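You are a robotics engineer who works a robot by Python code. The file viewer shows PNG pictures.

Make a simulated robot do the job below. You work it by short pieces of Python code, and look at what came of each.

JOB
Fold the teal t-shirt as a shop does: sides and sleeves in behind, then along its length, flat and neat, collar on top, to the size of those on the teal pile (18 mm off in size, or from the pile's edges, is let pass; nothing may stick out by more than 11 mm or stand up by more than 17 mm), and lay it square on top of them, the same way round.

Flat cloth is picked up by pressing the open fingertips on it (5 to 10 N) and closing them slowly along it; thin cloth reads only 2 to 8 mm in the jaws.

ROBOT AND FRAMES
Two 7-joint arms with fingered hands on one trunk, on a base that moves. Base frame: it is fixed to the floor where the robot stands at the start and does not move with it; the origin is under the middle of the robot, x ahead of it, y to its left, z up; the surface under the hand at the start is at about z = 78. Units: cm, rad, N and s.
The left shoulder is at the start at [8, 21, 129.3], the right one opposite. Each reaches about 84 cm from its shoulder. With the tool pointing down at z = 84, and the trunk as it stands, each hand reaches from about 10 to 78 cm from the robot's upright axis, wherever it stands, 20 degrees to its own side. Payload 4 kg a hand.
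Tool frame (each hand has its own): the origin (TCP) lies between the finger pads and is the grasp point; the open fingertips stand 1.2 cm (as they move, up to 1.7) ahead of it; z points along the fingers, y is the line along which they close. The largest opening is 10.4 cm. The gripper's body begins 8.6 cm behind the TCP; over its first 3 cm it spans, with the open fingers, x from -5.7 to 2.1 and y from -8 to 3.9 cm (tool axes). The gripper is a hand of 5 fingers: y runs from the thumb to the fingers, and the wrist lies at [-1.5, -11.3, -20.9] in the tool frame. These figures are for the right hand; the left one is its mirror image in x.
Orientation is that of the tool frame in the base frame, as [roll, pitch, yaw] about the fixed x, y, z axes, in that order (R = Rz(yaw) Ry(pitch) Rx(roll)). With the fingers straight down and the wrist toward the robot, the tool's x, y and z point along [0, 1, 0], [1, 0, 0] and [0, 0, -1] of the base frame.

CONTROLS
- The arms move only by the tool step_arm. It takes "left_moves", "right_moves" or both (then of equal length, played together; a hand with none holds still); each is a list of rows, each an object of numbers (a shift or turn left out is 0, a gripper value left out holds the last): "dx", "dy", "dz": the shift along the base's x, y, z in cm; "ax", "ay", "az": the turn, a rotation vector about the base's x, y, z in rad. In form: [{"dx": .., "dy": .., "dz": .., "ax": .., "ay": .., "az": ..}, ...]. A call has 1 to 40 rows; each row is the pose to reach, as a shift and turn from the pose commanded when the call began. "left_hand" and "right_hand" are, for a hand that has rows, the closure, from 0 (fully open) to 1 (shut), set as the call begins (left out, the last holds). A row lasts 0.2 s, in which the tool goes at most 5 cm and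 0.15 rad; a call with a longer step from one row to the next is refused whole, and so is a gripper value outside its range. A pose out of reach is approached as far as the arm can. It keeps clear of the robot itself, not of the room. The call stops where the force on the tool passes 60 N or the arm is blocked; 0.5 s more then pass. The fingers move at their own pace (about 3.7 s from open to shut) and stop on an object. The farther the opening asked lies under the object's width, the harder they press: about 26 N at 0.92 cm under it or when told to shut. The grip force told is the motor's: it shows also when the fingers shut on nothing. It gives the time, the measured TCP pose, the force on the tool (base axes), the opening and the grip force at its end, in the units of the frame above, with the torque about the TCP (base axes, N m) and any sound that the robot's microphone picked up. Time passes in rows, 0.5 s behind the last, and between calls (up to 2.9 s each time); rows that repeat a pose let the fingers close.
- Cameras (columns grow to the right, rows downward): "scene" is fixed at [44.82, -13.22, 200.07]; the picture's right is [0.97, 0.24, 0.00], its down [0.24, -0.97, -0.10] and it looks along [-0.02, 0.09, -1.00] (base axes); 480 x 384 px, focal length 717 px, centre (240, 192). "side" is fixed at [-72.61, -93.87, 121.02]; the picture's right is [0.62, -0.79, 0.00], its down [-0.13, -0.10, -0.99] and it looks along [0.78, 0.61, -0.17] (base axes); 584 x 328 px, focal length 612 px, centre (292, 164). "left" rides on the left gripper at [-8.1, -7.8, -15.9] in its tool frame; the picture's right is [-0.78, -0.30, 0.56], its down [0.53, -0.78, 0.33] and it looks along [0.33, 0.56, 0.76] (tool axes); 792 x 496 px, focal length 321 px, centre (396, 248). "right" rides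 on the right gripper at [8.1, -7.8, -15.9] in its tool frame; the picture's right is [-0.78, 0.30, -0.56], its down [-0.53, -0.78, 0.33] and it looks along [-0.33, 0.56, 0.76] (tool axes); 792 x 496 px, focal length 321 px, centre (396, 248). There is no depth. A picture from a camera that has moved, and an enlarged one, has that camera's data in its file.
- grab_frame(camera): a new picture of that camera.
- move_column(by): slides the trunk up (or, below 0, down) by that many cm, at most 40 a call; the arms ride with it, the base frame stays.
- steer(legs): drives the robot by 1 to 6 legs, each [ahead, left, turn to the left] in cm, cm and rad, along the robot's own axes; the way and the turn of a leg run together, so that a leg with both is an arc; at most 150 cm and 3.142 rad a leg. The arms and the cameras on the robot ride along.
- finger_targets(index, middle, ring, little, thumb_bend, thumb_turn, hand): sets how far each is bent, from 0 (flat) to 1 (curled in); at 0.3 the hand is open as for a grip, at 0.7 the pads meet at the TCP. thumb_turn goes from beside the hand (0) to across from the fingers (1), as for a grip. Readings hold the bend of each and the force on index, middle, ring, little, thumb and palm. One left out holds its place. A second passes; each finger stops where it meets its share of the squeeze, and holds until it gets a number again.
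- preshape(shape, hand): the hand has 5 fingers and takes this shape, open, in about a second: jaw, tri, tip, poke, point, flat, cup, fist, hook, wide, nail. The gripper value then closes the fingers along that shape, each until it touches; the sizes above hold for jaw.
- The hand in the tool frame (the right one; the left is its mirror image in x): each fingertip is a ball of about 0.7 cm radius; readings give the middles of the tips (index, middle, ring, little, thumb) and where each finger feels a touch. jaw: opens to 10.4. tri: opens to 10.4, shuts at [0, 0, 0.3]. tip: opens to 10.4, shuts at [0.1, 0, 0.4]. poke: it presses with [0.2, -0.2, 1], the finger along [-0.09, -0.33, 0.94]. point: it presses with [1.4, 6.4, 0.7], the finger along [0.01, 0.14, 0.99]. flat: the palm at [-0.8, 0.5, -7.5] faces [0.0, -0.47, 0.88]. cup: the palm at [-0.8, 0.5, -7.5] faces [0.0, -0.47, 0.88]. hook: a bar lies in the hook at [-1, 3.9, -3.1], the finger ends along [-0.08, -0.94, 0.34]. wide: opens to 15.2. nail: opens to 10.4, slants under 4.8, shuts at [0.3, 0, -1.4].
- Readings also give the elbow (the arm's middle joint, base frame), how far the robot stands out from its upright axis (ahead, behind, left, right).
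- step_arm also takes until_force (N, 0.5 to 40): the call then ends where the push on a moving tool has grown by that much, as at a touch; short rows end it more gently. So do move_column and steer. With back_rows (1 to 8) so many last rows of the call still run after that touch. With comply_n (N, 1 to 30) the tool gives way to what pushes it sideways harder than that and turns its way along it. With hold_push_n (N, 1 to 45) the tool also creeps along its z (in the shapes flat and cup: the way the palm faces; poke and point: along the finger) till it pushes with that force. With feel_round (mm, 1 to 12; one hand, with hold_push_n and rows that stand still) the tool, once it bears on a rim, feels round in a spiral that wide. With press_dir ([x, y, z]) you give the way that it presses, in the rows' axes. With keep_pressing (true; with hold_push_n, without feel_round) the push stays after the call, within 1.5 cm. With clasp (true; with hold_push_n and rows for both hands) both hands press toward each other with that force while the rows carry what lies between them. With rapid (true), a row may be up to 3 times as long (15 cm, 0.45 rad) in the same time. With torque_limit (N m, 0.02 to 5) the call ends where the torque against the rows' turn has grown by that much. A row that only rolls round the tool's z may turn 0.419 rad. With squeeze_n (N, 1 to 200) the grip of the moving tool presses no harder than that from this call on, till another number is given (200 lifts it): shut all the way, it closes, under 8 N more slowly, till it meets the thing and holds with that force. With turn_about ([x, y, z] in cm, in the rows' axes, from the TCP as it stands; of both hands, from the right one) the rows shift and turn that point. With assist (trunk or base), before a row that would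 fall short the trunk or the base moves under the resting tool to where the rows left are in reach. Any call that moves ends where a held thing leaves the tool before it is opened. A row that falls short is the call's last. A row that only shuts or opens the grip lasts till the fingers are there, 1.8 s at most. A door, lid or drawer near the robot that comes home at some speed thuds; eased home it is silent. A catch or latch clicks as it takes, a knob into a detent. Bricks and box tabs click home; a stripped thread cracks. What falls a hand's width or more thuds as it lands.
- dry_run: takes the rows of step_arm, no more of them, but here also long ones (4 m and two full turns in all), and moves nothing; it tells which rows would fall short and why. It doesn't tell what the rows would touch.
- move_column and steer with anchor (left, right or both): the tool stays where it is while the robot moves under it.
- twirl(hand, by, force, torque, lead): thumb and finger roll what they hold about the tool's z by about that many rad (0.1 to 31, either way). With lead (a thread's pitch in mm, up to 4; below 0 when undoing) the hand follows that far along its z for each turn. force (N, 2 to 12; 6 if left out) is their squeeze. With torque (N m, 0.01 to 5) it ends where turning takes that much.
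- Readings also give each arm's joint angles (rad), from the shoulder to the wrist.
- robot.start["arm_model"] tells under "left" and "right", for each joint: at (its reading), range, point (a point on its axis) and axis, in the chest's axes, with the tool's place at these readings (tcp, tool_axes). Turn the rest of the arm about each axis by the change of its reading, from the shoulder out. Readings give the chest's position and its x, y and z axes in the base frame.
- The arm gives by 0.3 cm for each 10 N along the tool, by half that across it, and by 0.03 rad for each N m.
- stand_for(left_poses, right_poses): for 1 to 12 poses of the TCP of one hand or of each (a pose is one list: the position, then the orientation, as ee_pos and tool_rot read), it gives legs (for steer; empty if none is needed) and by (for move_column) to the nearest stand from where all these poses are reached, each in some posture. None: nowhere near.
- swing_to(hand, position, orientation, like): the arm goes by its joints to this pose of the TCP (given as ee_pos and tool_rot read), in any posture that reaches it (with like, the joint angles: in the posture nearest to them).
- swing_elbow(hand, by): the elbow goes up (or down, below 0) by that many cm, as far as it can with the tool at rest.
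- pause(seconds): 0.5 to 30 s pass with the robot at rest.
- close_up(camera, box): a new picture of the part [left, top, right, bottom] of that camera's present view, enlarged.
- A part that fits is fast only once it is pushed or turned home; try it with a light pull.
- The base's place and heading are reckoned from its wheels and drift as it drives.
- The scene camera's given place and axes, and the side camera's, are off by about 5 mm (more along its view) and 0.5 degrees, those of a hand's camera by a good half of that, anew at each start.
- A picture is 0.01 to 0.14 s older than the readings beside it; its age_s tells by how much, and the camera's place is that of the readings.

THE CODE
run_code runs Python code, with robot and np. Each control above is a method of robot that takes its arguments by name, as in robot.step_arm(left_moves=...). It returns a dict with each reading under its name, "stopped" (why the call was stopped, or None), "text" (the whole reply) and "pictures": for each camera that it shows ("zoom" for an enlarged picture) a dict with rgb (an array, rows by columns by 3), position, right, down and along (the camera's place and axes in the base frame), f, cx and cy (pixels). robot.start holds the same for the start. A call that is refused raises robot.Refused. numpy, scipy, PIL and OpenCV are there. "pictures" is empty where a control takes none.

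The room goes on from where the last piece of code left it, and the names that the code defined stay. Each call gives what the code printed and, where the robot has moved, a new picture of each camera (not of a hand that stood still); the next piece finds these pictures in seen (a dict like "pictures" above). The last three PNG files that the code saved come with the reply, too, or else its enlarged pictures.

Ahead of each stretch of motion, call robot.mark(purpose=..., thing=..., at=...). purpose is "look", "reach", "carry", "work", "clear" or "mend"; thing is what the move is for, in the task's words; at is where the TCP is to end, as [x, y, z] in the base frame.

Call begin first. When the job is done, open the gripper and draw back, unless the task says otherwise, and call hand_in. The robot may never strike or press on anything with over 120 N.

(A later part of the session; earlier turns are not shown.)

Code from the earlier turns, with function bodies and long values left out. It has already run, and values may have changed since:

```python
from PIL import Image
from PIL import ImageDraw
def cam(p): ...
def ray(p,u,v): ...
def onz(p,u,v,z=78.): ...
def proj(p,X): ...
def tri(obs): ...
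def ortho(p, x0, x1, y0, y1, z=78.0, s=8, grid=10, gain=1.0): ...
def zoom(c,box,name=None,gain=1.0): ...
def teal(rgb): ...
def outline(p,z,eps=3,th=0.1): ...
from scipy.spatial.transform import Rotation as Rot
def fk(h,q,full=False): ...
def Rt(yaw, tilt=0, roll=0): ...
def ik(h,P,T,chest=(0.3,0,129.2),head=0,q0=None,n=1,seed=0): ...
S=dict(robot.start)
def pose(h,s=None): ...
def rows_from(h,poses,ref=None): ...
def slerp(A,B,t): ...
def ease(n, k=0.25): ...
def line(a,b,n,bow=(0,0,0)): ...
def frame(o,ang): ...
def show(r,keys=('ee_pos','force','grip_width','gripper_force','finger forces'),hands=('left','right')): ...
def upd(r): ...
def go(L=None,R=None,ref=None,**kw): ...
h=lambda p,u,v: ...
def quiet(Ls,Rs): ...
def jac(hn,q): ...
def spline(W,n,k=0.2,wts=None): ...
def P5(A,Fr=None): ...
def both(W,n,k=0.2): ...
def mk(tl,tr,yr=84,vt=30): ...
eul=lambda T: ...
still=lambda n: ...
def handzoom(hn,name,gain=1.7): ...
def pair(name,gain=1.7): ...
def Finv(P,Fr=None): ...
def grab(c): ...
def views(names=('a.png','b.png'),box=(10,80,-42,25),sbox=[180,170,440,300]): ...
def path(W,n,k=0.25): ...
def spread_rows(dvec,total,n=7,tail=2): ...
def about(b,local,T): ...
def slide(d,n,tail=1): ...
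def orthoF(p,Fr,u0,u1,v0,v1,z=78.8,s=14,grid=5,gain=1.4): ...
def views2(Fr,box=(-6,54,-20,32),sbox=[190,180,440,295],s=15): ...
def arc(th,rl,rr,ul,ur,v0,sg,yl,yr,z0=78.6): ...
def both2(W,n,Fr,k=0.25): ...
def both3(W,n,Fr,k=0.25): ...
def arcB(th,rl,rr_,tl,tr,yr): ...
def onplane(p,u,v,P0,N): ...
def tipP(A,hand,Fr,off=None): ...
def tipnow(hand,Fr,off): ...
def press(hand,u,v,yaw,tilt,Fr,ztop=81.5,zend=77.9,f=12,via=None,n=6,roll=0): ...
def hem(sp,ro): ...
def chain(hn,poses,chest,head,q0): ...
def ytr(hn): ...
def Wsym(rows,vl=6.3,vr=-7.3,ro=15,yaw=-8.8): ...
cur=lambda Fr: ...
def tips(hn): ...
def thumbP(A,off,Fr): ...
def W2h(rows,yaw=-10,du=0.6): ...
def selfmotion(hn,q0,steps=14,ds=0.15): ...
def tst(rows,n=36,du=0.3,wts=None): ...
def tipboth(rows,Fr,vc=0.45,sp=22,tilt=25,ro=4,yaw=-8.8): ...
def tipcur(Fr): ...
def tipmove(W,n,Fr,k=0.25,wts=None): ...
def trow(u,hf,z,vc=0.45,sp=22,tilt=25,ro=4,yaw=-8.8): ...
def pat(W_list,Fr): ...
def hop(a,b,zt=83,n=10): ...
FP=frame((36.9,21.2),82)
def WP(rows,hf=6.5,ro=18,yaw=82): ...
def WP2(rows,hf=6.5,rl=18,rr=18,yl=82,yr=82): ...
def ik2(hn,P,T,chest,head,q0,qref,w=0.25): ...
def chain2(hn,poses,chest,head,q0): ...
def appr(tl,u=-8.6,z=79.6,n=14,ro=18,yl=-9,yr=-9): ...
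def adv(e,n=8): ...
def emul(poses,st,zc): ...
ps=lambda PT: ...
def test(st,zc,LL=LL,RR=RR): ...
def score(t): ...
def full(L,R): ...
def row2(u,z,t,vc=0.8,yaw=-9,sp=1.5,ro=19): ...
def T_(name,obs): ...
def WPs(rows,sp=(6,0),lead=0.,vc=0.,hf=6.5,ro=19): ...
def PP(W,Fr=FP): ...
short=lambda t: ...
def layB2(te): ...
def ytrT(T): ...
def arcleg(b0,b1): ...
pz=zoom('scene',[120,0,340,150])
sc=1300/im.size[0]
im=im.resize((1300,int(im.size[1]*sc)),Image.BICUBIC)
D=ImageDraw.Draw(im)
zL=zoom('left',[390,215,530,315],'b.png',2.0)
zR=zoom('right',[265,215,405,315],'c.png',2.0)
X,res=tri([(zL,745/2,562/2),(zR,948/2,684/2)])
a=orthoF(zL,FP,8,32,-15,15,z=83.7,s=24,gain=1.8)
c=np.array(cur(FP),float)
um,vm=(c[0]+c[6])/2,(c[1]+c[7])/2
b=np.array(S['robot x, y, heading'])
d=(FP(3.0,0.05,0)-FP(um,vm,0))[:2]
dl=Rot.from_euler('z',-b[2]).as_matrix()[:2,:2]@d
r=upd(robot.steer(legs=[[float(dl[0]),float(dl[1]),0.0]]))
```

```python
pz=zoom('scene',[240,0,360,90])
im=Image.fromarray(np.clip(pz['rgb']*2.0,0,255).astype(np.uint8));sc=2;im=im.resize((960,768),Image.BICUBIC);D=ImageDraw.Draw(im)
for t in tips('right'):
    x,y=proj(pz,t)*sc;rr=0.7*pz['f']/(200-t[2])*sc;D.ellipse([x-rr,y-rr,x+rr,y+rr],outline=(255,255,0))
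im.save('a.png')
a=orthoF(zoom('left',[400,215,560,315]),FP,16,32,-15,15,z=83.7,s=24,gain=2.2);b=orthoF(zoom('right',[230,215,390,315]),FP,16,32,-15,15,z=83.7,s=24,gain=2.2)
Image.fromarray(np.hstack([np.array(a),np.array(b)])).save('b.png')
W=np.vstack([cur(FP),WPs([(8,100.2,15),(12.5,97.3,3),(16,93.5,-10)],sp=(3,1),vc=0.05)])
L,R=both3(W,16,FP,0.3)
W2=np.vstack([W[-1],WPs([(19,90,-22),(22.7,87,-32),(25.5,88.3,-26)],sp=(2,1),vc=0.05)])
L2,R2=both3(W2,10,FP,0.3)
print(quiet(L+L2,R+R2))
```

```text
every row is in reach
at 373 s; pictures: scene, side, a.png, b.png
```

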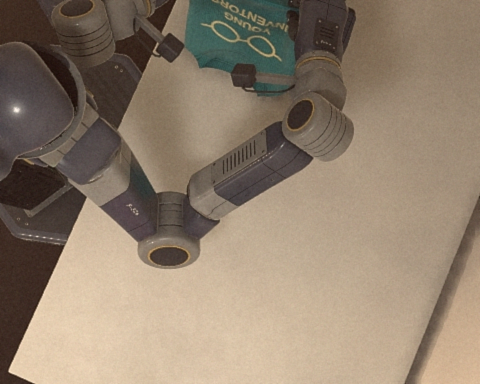

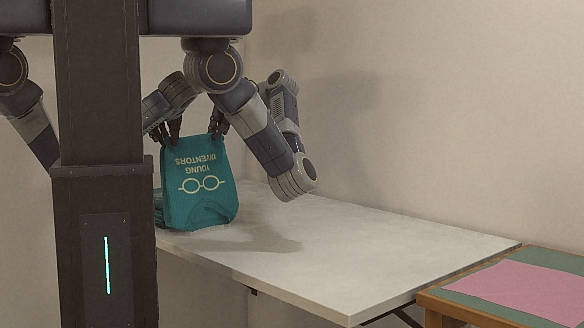

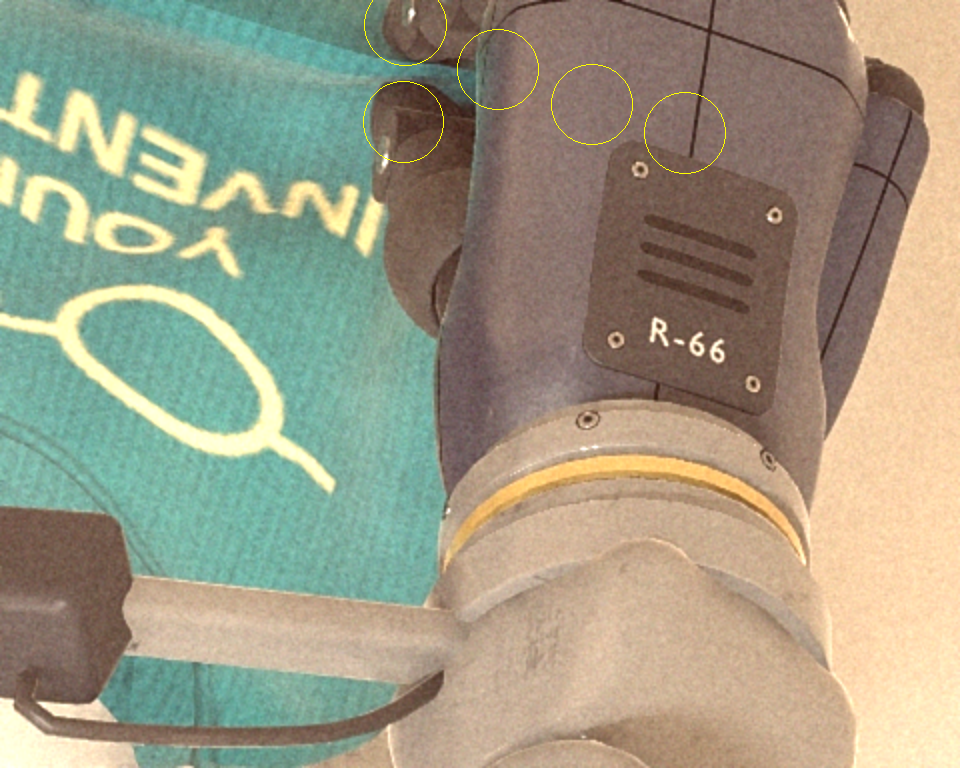

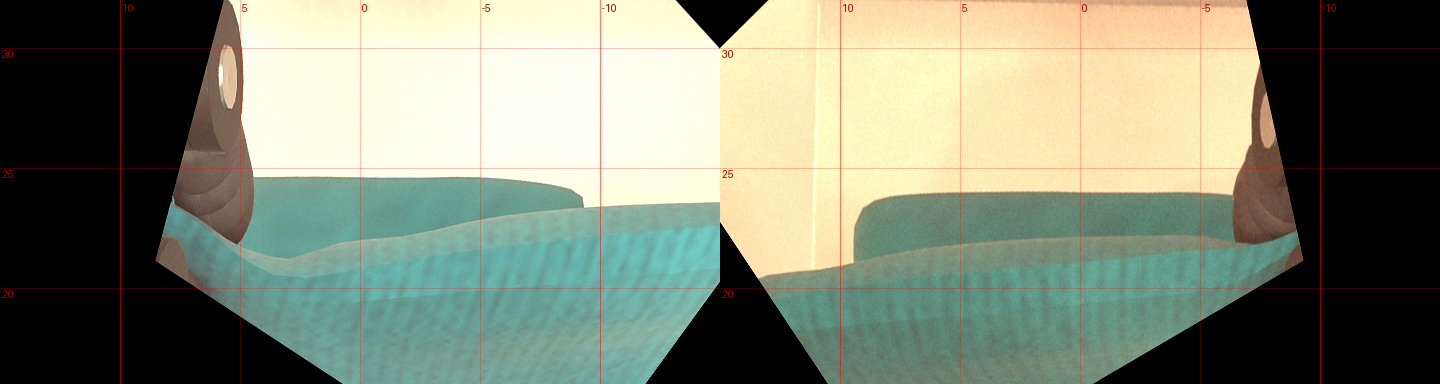

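```python
robot.mark(purpose='carry',thing='teal t-shirt (lay it on the teal pile)',at=FP(16,6.5,93.5).tolist())
go(L,R);print(np.round(cur(FP),2),S['left_joint angles'],S['right_joint angles'])
zoom('scene',[150,0,350,130],'a.png',1.9)
zoom('side',[140,140,270,250],'b.png',1.6)
a=orthoF(grab('left'),FP,-8,30,-15,15,z=85.5,s=22,gain=2.2);b=orthoF(grab('right'),FP,-8,30,-15,15,z=85.5,s=22,gain=2.2)
Image.fromarray(np.hstack([np.array(a),np.array(b)])).save('c.png')
```

```text
t 377.7 stopped None chest [-2.87, 4.46, 119.44]
  left {'ee_pos': [32.63, 38.05, 93.53], 'force': [2.3, -1.8, 1.2], 'grip_width': 0.0, 'gripper_force': 8.5, 'finger forces': [0.0, 0.0, 0.0, 0.0, 0.0, 0.0]}
  right {'ee_pos': [45.57, 36.15, 93.48], 'force': [0.3, 1.3, 0.6], 'grip_width': 0.0, 'gripper_force': 8.4, 'finger forces': [0.0, 0.0, 0.0, 0.0, 0.0, 0.0]}
[ 16.09   6.57  93.53  78.9  -10.01 -19.09  16.01  -6.5   93.48  83.18
 -10.08  18.81] [-0.667, 0.634, -0.017, 1.621, -0.326, -1.78, 1.159] [0.721, 1.091, -1.044, 1.279, 1.297, -1.447, -0.063]
at 378 s; pictures: scene, right, left, side, a.png, b.png, c.png
```

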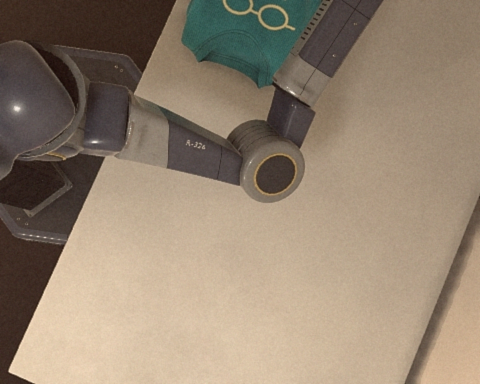

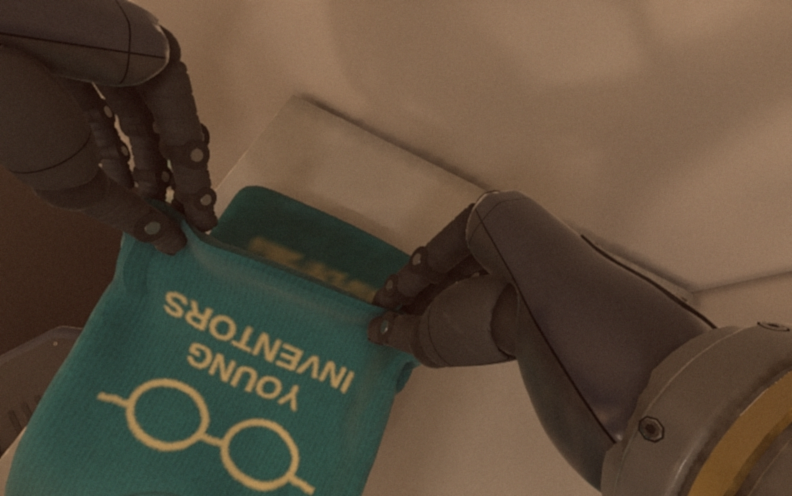

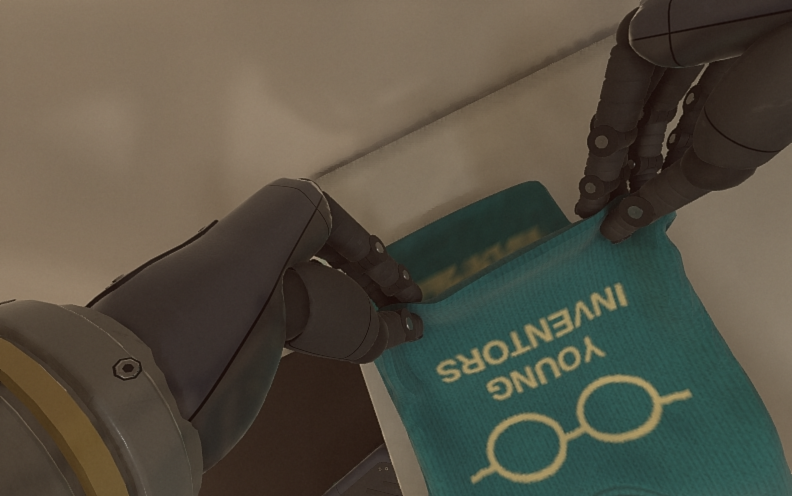

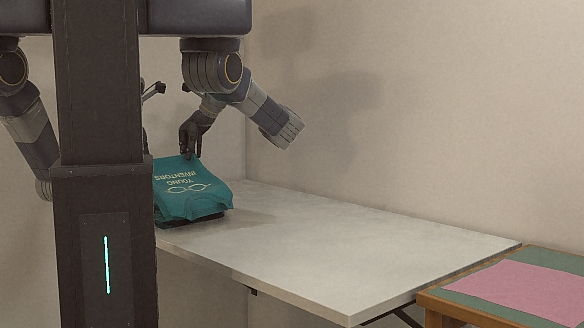

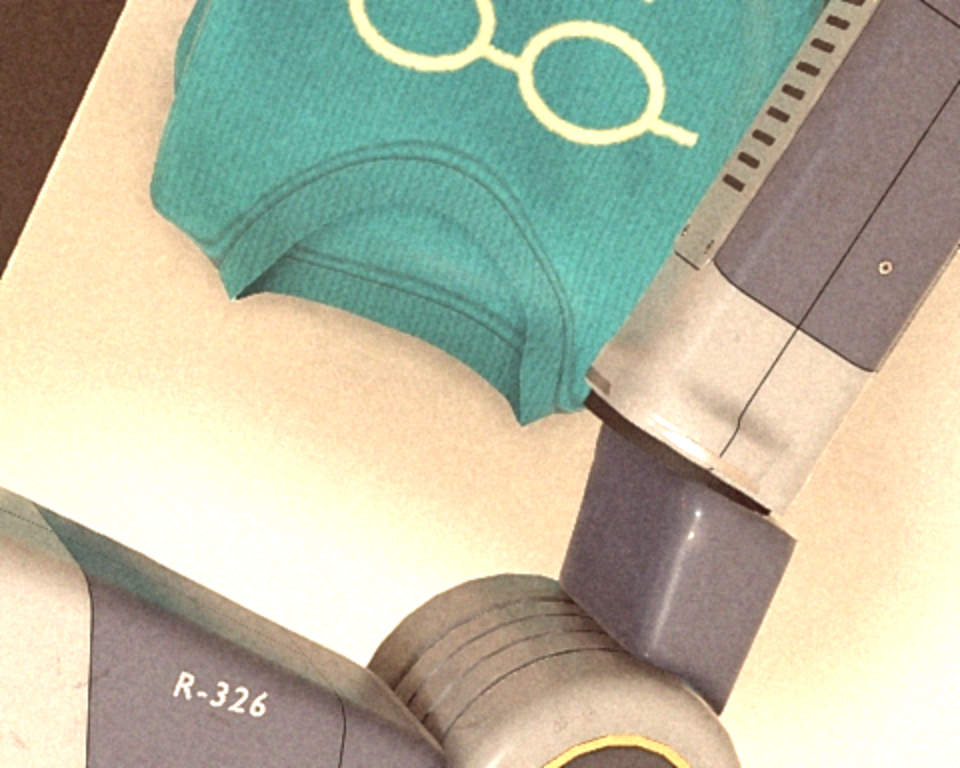

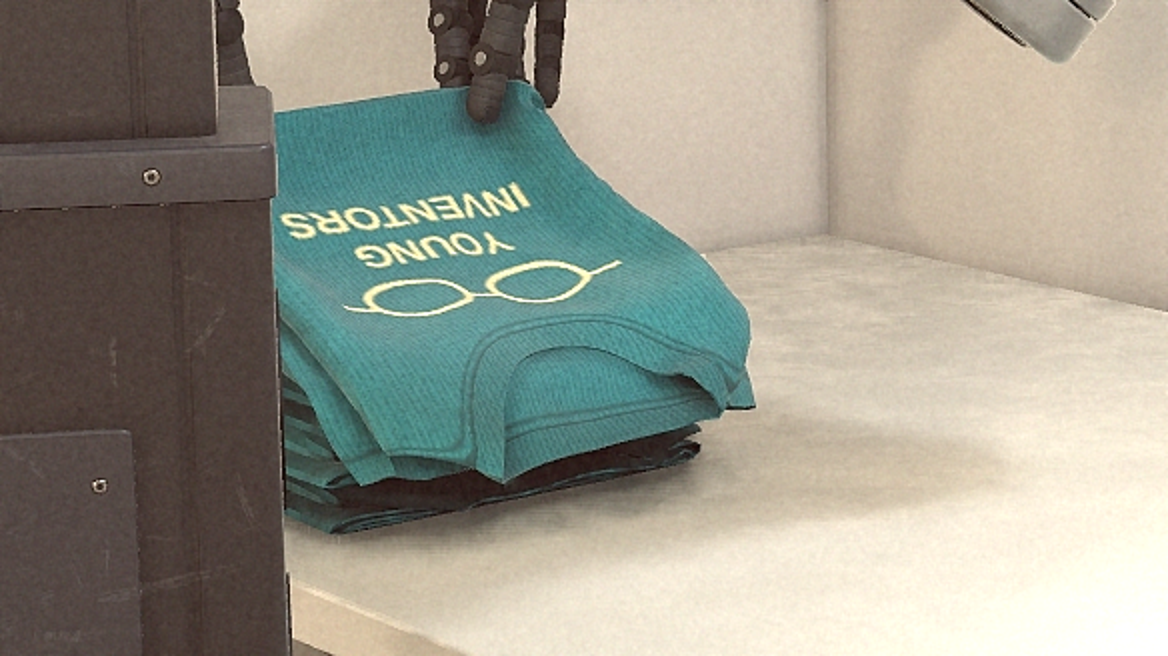

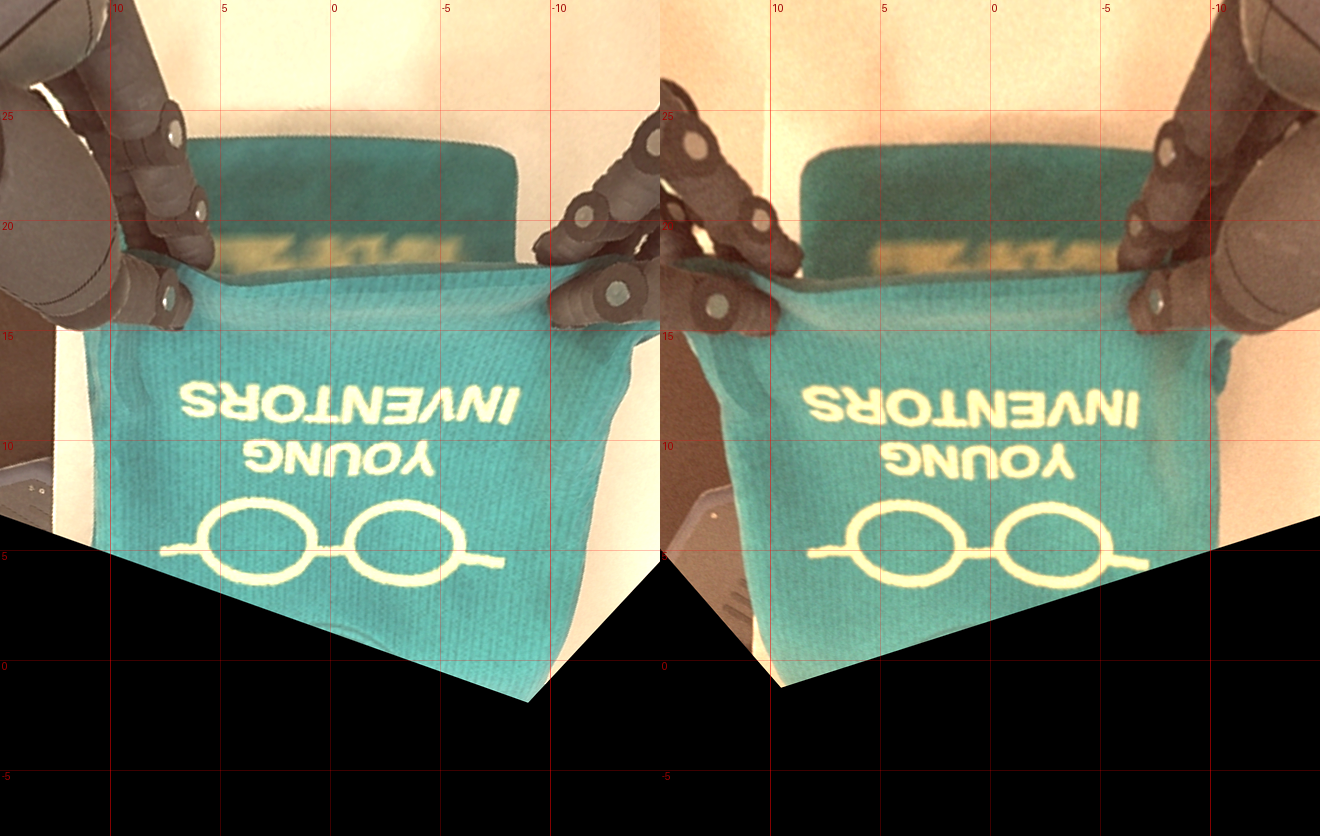

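```python
W=np.vstack([cur(FP),WPs([(18.9,90.2,-22),(21.4,87.6,-31)],sp=(2,1),vc=0.05)])
L,R=both3(W,13,FP,0.35)
q=quiet(L,R);print(q)
if q.startswith('every'):
    robot.mark(purpose='carry',thing='teal t-shirt (lay it on the teal pile)',at=FP(21.4,6.5,87.6).tolist())
    go(L,R);print(np.round(cur(FP),2),S['left_joint angles'],S['right_joint angles'])
    orthoF(zoom('scene',[150,0,350,130]),FP,-8,16,-15,15,z=85.0,s=30,gain=1.9).save('a.png')
    zoom('side',[140,160,260,240],'b.png',1.6)
    a=orthoF(grab('left'),FP,-2,30,-15,15,z=85.5,s=22,gain=2.4);b=orthoF(grab('right'),FP,-2,30,-15,15,z=85.5,s=22,gain=2.4)
    Image.fromarray(np.hstack([np.array(a),np.array(b)])).save('c.png')
```

```text
every row is in reach
t 380.9 stopped None chest [-2.87, 4.54, 119.44]
  left {'ee_pos': [33.3, 43.3, 87.64], 'force': [1.9, -2.8, 1.5], 'grip_width': 0.0, 'gripper_force': 8.1, 'finger forces': [0.1, 0.0, 0.0, 0.1, 0.0, 0.0]}
  right {'ee_pos': [46.27, 41.56, 87.6], 'force': [-1.9, 0.4, 0.5], 'grip_width': 0.0, 'gripper_force': 8.2, 'finger forces': [0.0, 0.1, 0.1, 0.0, 0.1, 0.1]}
[ 21.38   6.64  87.64  80.05 -30.9  -19.13  21.47  -6.45  87.6   82.69
 -30.92  18.99] [-0.513, 0.73, 0.178, 1.286, -0.047, -1.716, 1.04] [0.253, 1.276, -1.08, 0.527, 1.297, -1.511, -0.169]
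at 381 s; pictures: scene, right, left, side, a.png, b.png, c.png
```

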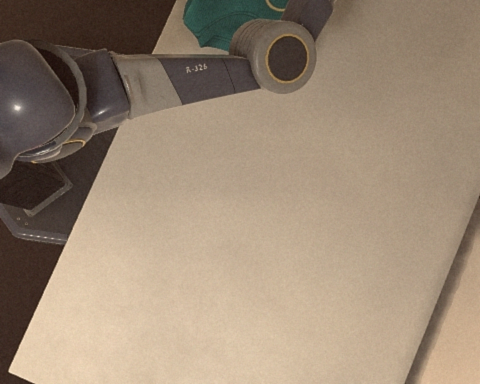

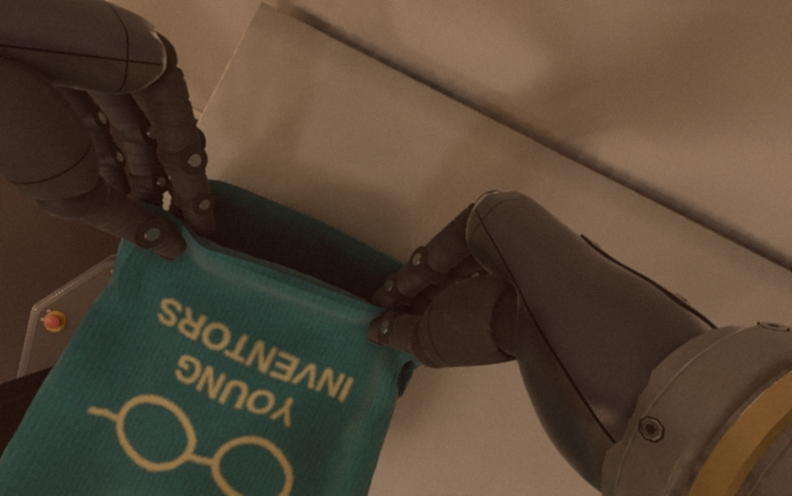

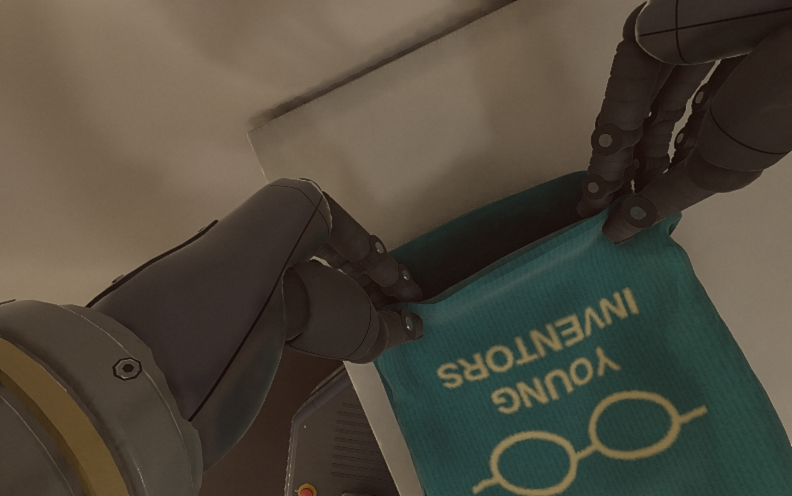

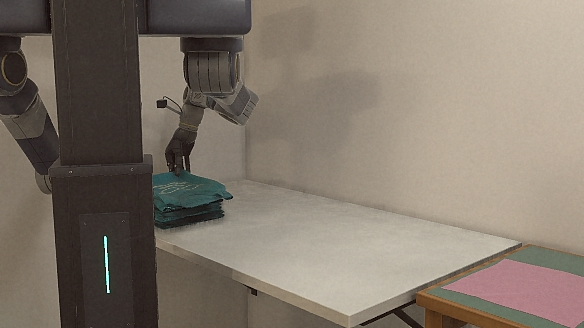

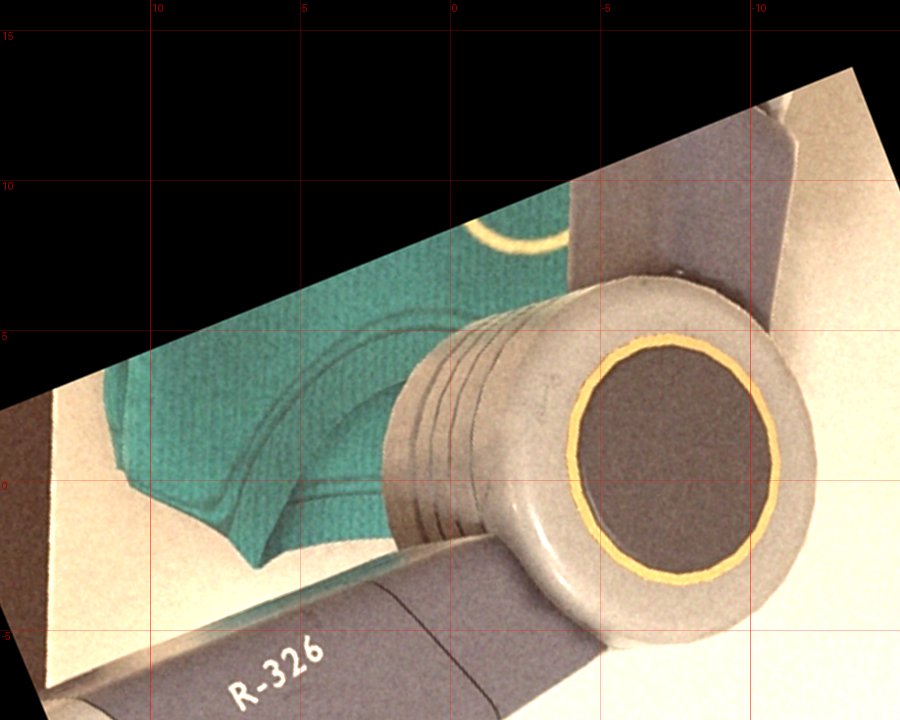

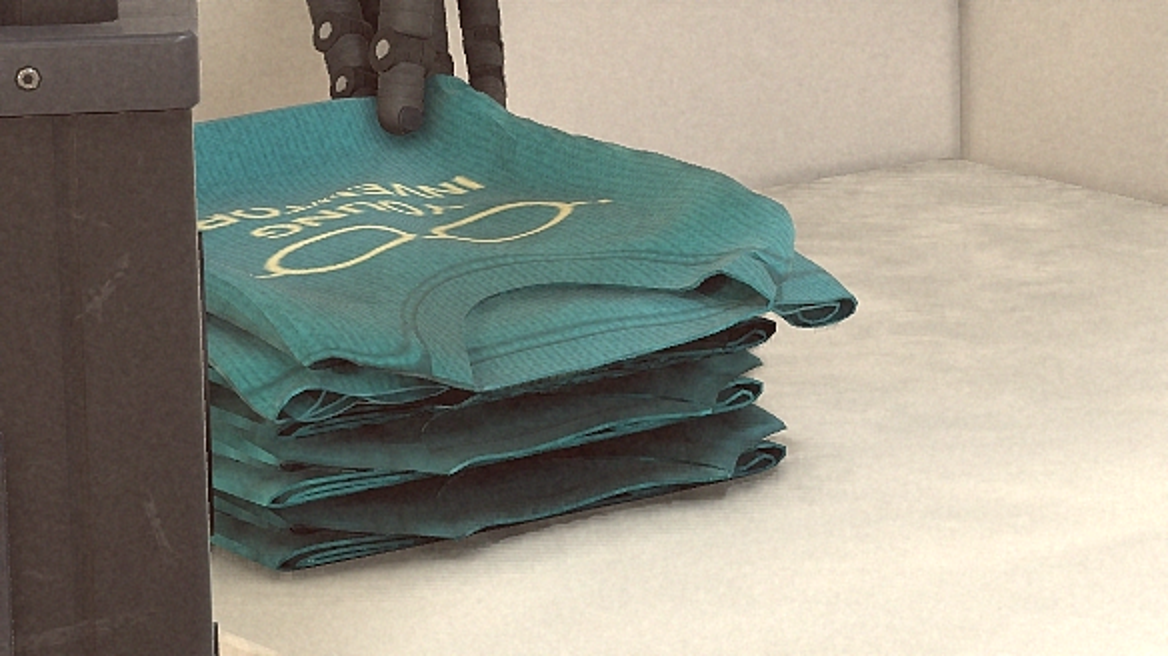

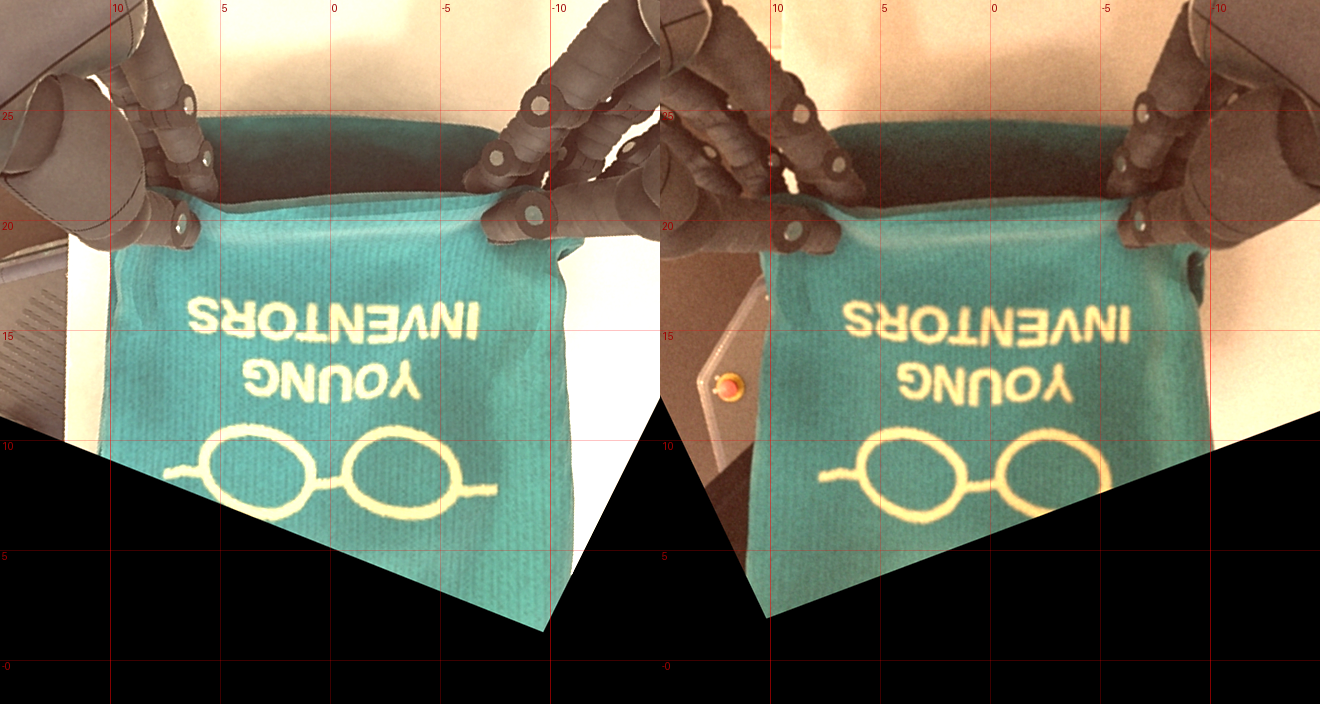

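```python
W=np.vstack([cur(FP),WPs([(23.9,87.4,-28)],sp=(1,2),vc=-0.25,lead=0.4)])
A=spline(W,9,0.35,[1.0]);L,R=PP(A)
W2=np.vstack([W[-1],WPs([(25.5,88.0,-24),(28,90.5,-12)],sp=(1,2),vc=-0.25,lead=0.4)]);L2,R2=both3(W2,8,FP)
print(quiet(L+L2,R+R2))
q=quiet(L,R);print(q)
if q.startswith('every'):
    robot.mark(purpose='carry',thing='teal t-shirt (square it on the teal pile)',at=FP(23.7,6.25,87.4).tolist())
    go(L,R);print(np.round(cur(FP),2),S['left_joint angles'],S['right_joint angles'])
    orthoF(zoom('scene',[150,0,350,130]),FP,-8,16,-15,15,z=85.0,s=30,gain=1.9).save('a.png')
    zs=zoom('side',[140,160,260,240],'b.png',1.6)
    a=orthoF(grab('left'),FP,-2,30,-15,15,z=86,s=22,gain=2.4);b=orthoF(grab('right'),FP,-2,30,-15,15,z=86,s=22,gain=2.4)
    Image.fromarray(np.hstack([np.array(a),np.array(b)])).save('c.png')
```

```text
every row is in reach
every row is in reach
t 383.1 stopped None chest [-2.87, 4.54, 119.44]
  left {'ee_pos': [34.02, 45.47, 87.4], 'force': [1.3, -2.3, 1.7], 'grip_width': 0.0, 'gripper_force': 8.5, 'finger forces': [0.1, 0.1, 0.1, 0.0, 0.0, 0.0]}
  right {'ee_pos': [46.93, 44.18, 87.39], 'force': [-0.9, 1.8, 0.4], 'grip_width': 0.0, 'gripper_force': 8.0, 'finger forces': [0.1, 0.1, 0.1, 0.2, 0.0, 0.1]}
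[ 23.63   6.23  87.4   80.69 -28.29 -19.02  24.15  -6.73  87.39  84.11
 -28.11  19.11] [-0.487, 0.754, 0.166, 1.232, -0.075, -1.66, 1.025] [0.147, 1.325, -1.042, 0.321, 1.314, -1.449, -0.297]
at 383 s; pictures: scene, right, left, side, a.png, b.png, c.png
```

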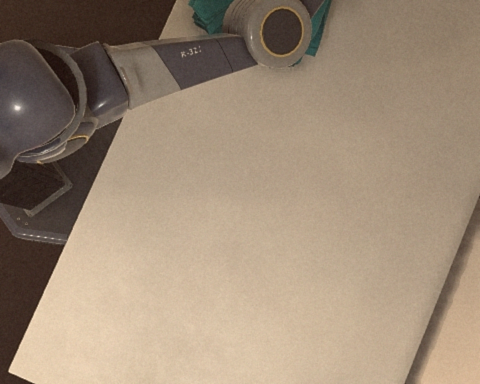

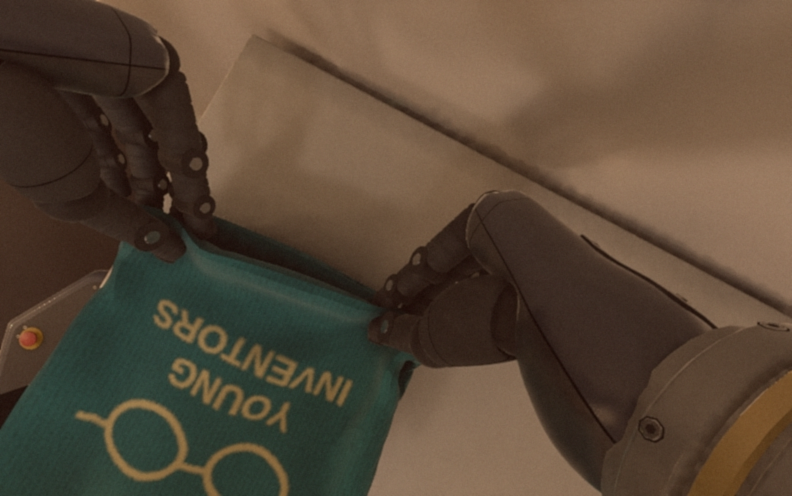

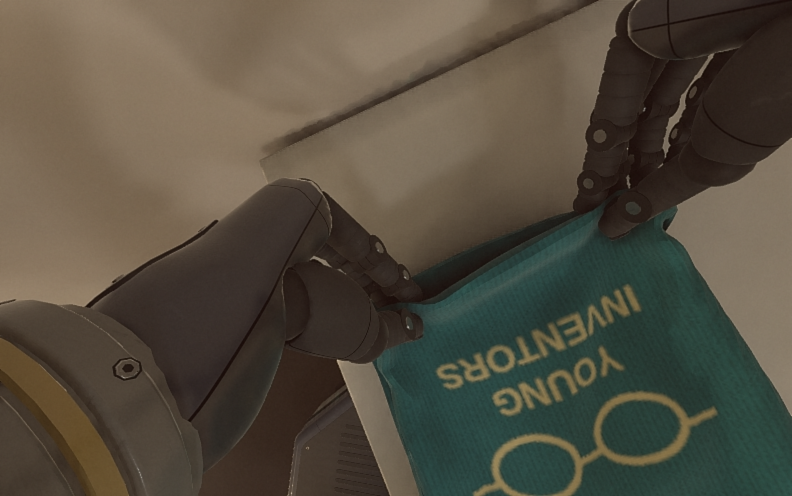

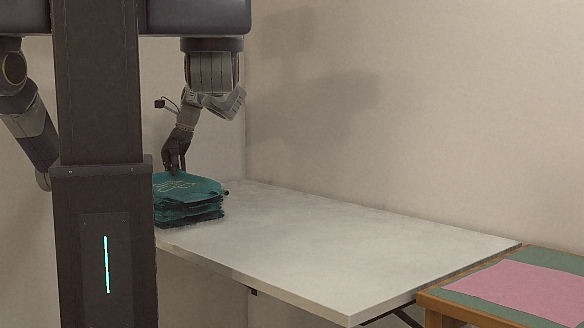

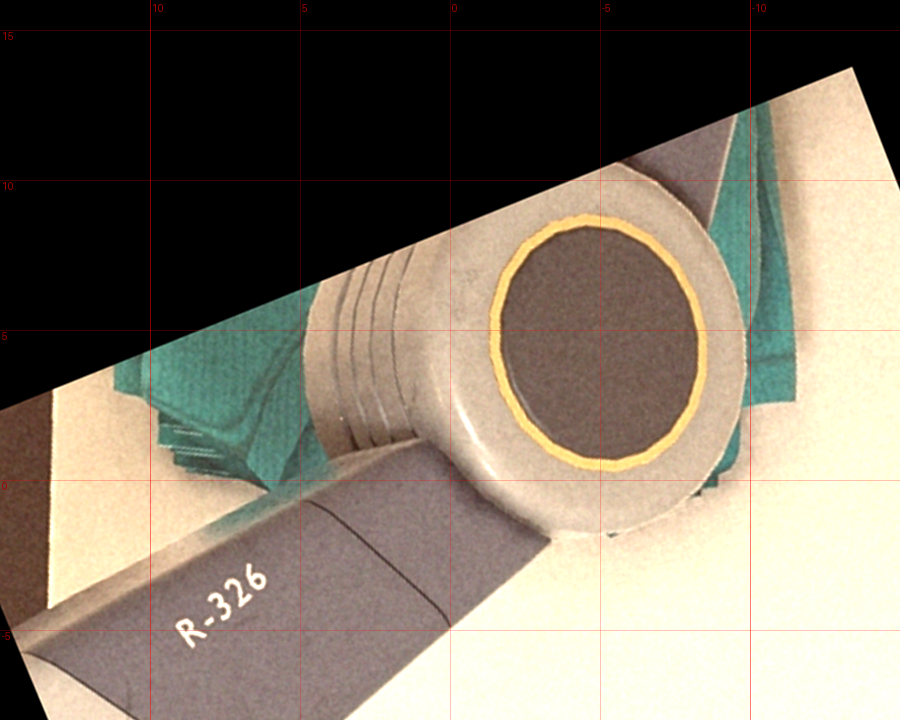

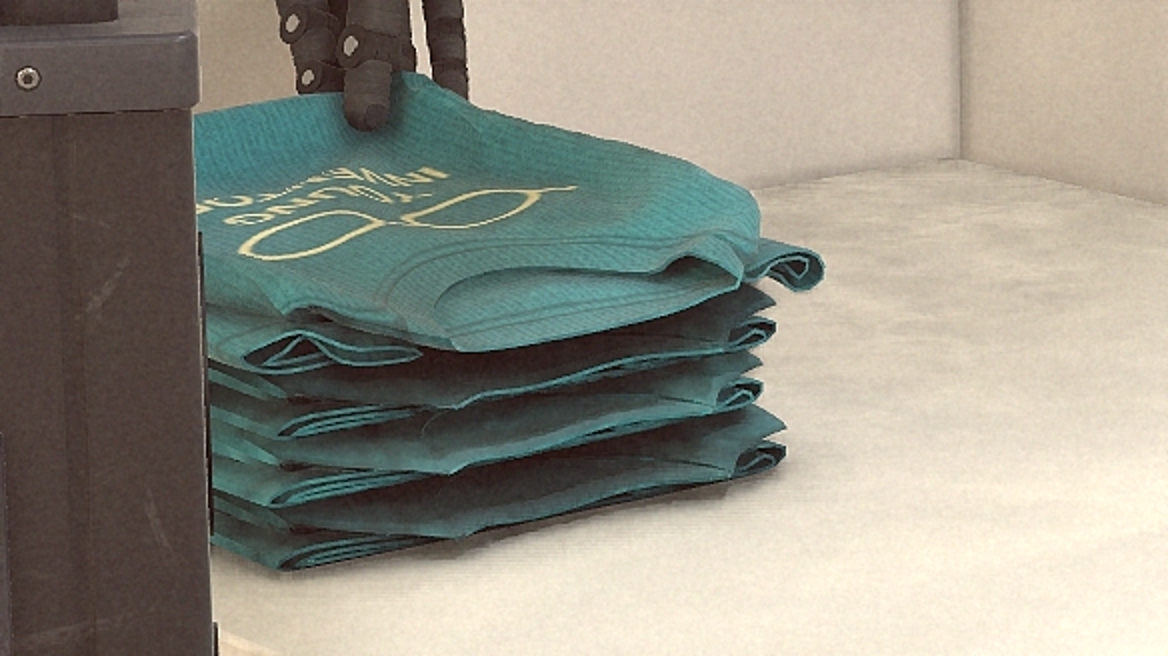

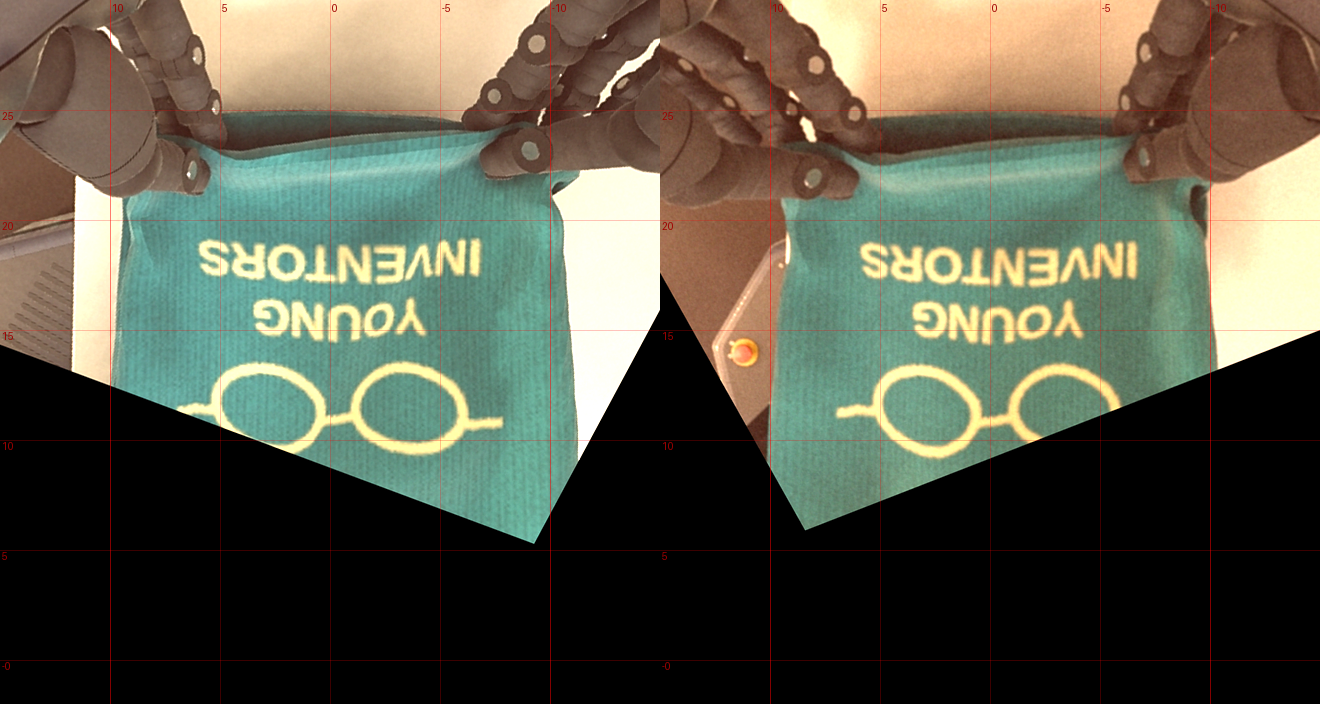

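```python
z1=zoom('side',[155,180,200,210],'a.png',1.8);z2=zoom('side',[192,176,237,206],'b.png',1.8)
zc=zoom('scene',[150,0,350,130])
def sp(u,v,z=85.0): return proj(zc,FP(u,v,z))
for nm,uv,sx in (('hemR',(2.65,-11.5),(824,268)),('hemL',(3.0,11.25),(243,357)),('peakL',(-0.4,6.0),(457,351)),('shL',(2.7,10.2),(287,315)),('pile peakL',None,(460,408))):
    ob=[(zs,sx[0]/2,sx[1]/2),(zc,*(sp(*uv) if uv else proj(zc,FP(-0.1,5.1,83.3))))]
    X,res=tri(ob);print(nm,Finv(X,FP),res)
X,res=tri([(zs,358/2,131/2),(grab('right'),380,345)]);print(Finv(X,FP),res,Finv(tips('right')[4],FP),proj(zs,tips('right')[4])*2)
```

```text
hemR [  3.24 -11.1   84.31] [array([7.6, 1.4]), array([-3.3, -7. ])]
hemL [ 3.34 11.64 84.89] [array([7.1, 2. ]), array([-3.3, -5.9])]
peakL [-0.14  6.27 84.85] [array([4.9, 1.2]), array([-2.2, -4.1])]
shL [ 2.68 10.38 86.12] [array([7.8, 2.2]), array([-3.6, -6.5])]
pile peakL [ 0.41  5.6  82.75] [array([8.3, 2. ]), array([-3.6, -6.8])]
[22.6  -5.96 87.49] [array([16.4, -4.3]), array([-11.5, -17.4])] [22.82 -6.39 87.65] [397.5023279  115.58455916]
at 383 s; pictures: a.png, b.png
```

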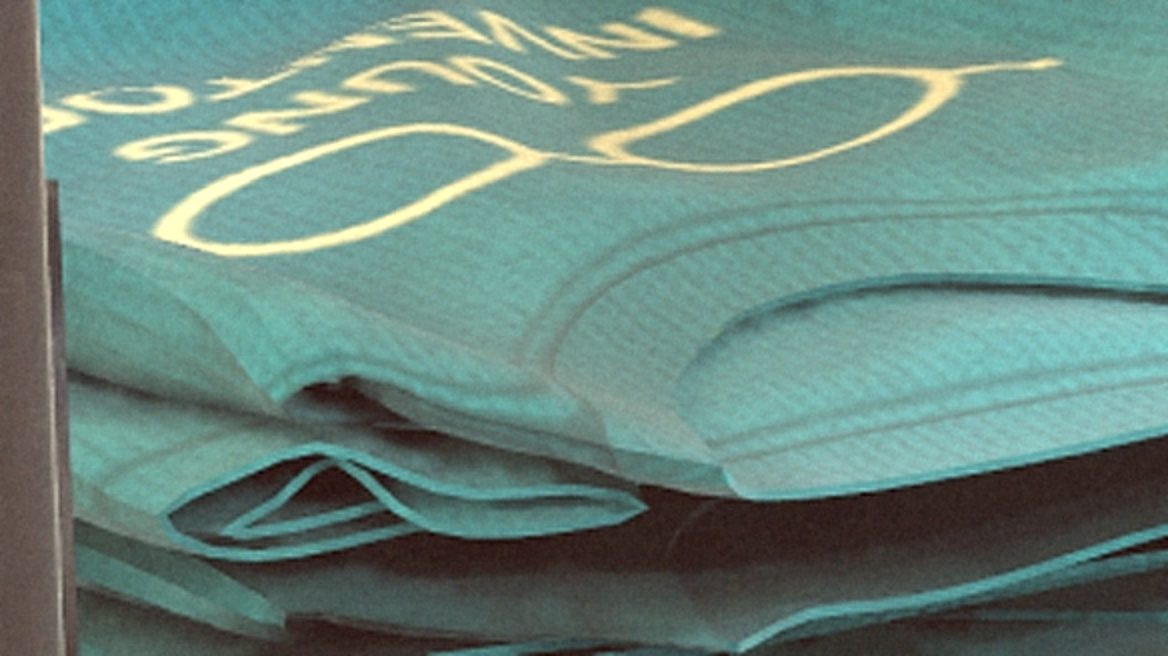

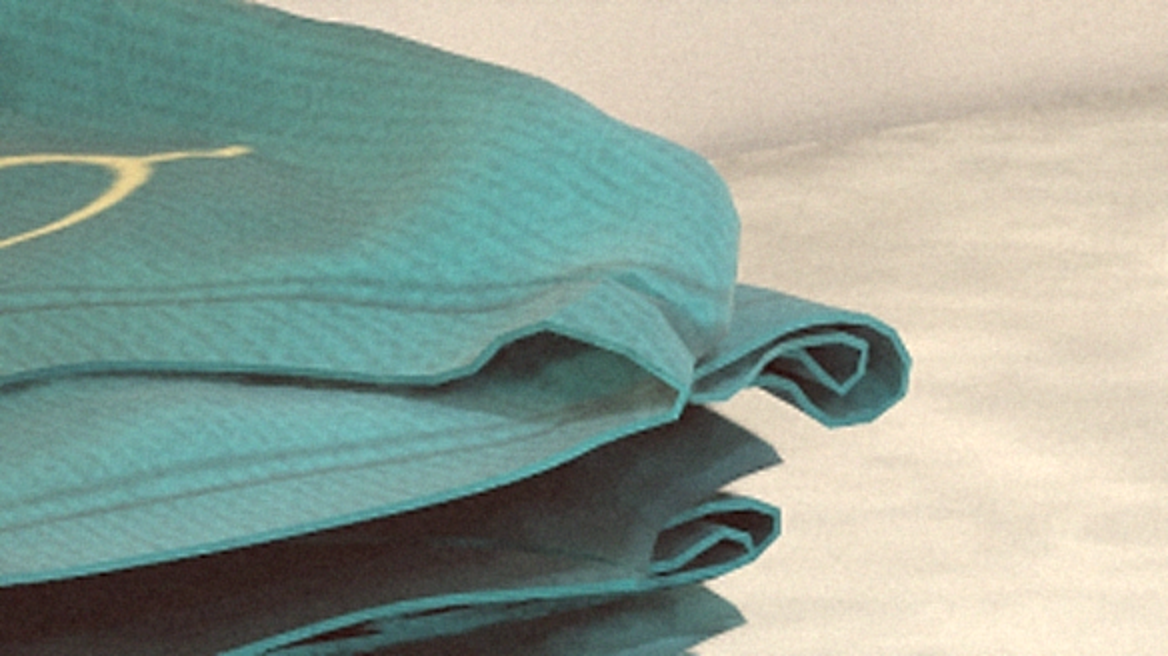

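```python
def side2(u,hl,hr,z,t,ro,yl=82,yr=82,zr=None): return [u,hl,z,yl,t,-ro,u,-hr,z if zr is None else zr,yr,t,ro]
c0=np.array(cur(FP),float)
rel1=c0.copy();rel1[[0,6]]+=1.6;rel1[[2,8]]+=0.5;rel1[[4,10]]=-22
rel2=c0.copy();rel2[[0,6]]+=3.0;rel2[[2,8]]+=3.0;rel2[[4,10]]=-12
Wr=np.array([c0,rel1,rel2,side2(23,8.5,8.5,94,0,22),side2(14,12.5,12.5,93,10,27,78,84),side2(6.8,14.2,14.2,89,12,30,76,88)])
L,R=both3(Wr,24,FP,0.25)
Wp=np.array([Wr[-1],side2(6.8,13.5,13.5,84.3,5,30,76,88),side2(6.8,10,10,85.2,5,30,76,88)])
L2,R2=both3(Wp,8,FP)
print(quiet(L+L2,R+R2))
for hn,(P,T),sg in (('left',L2[-1],-1),('right',R2[-1],1)):
    print(hn,[Finv(P+T@np.array([sg*x,y,z]),FP).tolist() for x,y,z in ((0.6,3,0.35),(-1.1,3,0.45),(-2.8,3.1,0),(-4.3,3.1,-1.6),(0,-3.1,0.3))])
```

```text
every row is in reach
left [[9.7, 9.0, 85.46], [9.93, 10.4, 84.53], [10.25, 12.08, 84.08], [10.41, 14.17, 84.71], [3.74, 10.17, 84.67]]
right [[9.7, -9.0, 85.46], [9.93, -10.4, 84.53], [10.25, -12.08, 84.08], [10.41, -14.17, 84.71], [3.74, -10.17, 84.67]]
at 383 s; pictures: scene, side
```

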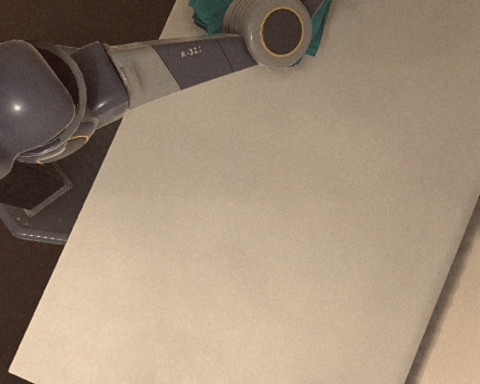

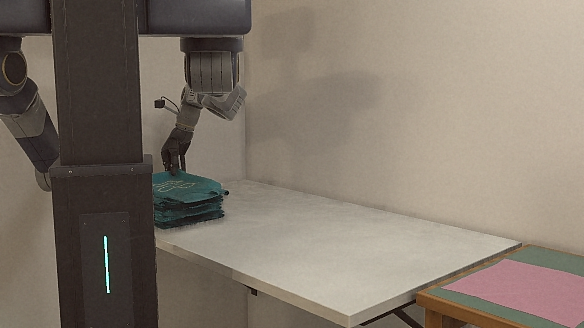

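```python
Wr=np.array([c0,rel1,rel2,side2(24.5,8.2,8.2,94.5,-2,21)])
L,R=both3(Wr,12,FP,0.3)
L=[pose('left')]*3+L;R=[pose('right')]*3+R
q=quiet(L,R);print(q)
if q.startswith('every'):
    robot.mark(purpose='clear',thing='teal t-shirt (let go of the fold end)',at=FP(24.5,8.2,94.5).tolist())
    go(L,R,left_hand=0.58,right_hand=0.58);print(np.round(cur(FP),2),S['left_joint angles'],S['right_joint angles'])
    orthoF(zoom('scene',[150,0,350,130]),FP,-8,16,-15,15,z=85.0,s=30,gain=1.9).save('a.png')
    zs=zoom('side',[140,160,260,240],'b.png',1.6)
    a=orthoF(grab('left'),FP,-2,30,-15,15,z=85.5,s=22,gain=2.2);b=orthoF(grab('right'),FP,-2,30,-15,15,z=85.5,s=22,gain=2.2)
    Image.fromarray(np.hstack([np.array(a),np.array(b)])).save('c.png')
```

```text
every row is in reach
t 387.5 stopped None chest [-2.88, 4.51, 119.42]
  left {'ee_pos': [32.19, 46.65, 94.46], 'force': [2.3, -0.3, 0.3], 'grip_width': 4.37, 'gripper_force': 0.0, 'finger forces': [0.0, 0.0, 0.1, 0.0, 0.0, 0.0]}
  right {'ee_pos': [48.36, 44.27, 94.5], 'force': [-0.4, 2.0, 0.5], 'grip_width': 4.42, 'gripper_force': 0.1, 'finger forces': [0.0, 0.0, 0.1, 0.0, 0.1, 0.1]}
[ 24.55   8.21  94.46  82.37  -2.01 -21.1   24.44  -8.14  94.5   82.03
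  -2.01  20.93] [-0.536, 0.63, -0.005, 1.6, -0.382, -1.623, 1.075] [0.532, 1.166, -0.96, 0.967, 1.363, -1.274, -0.202]
at 388 s; pictures: scene, right, left, side, a.png, b.png, c.png
```

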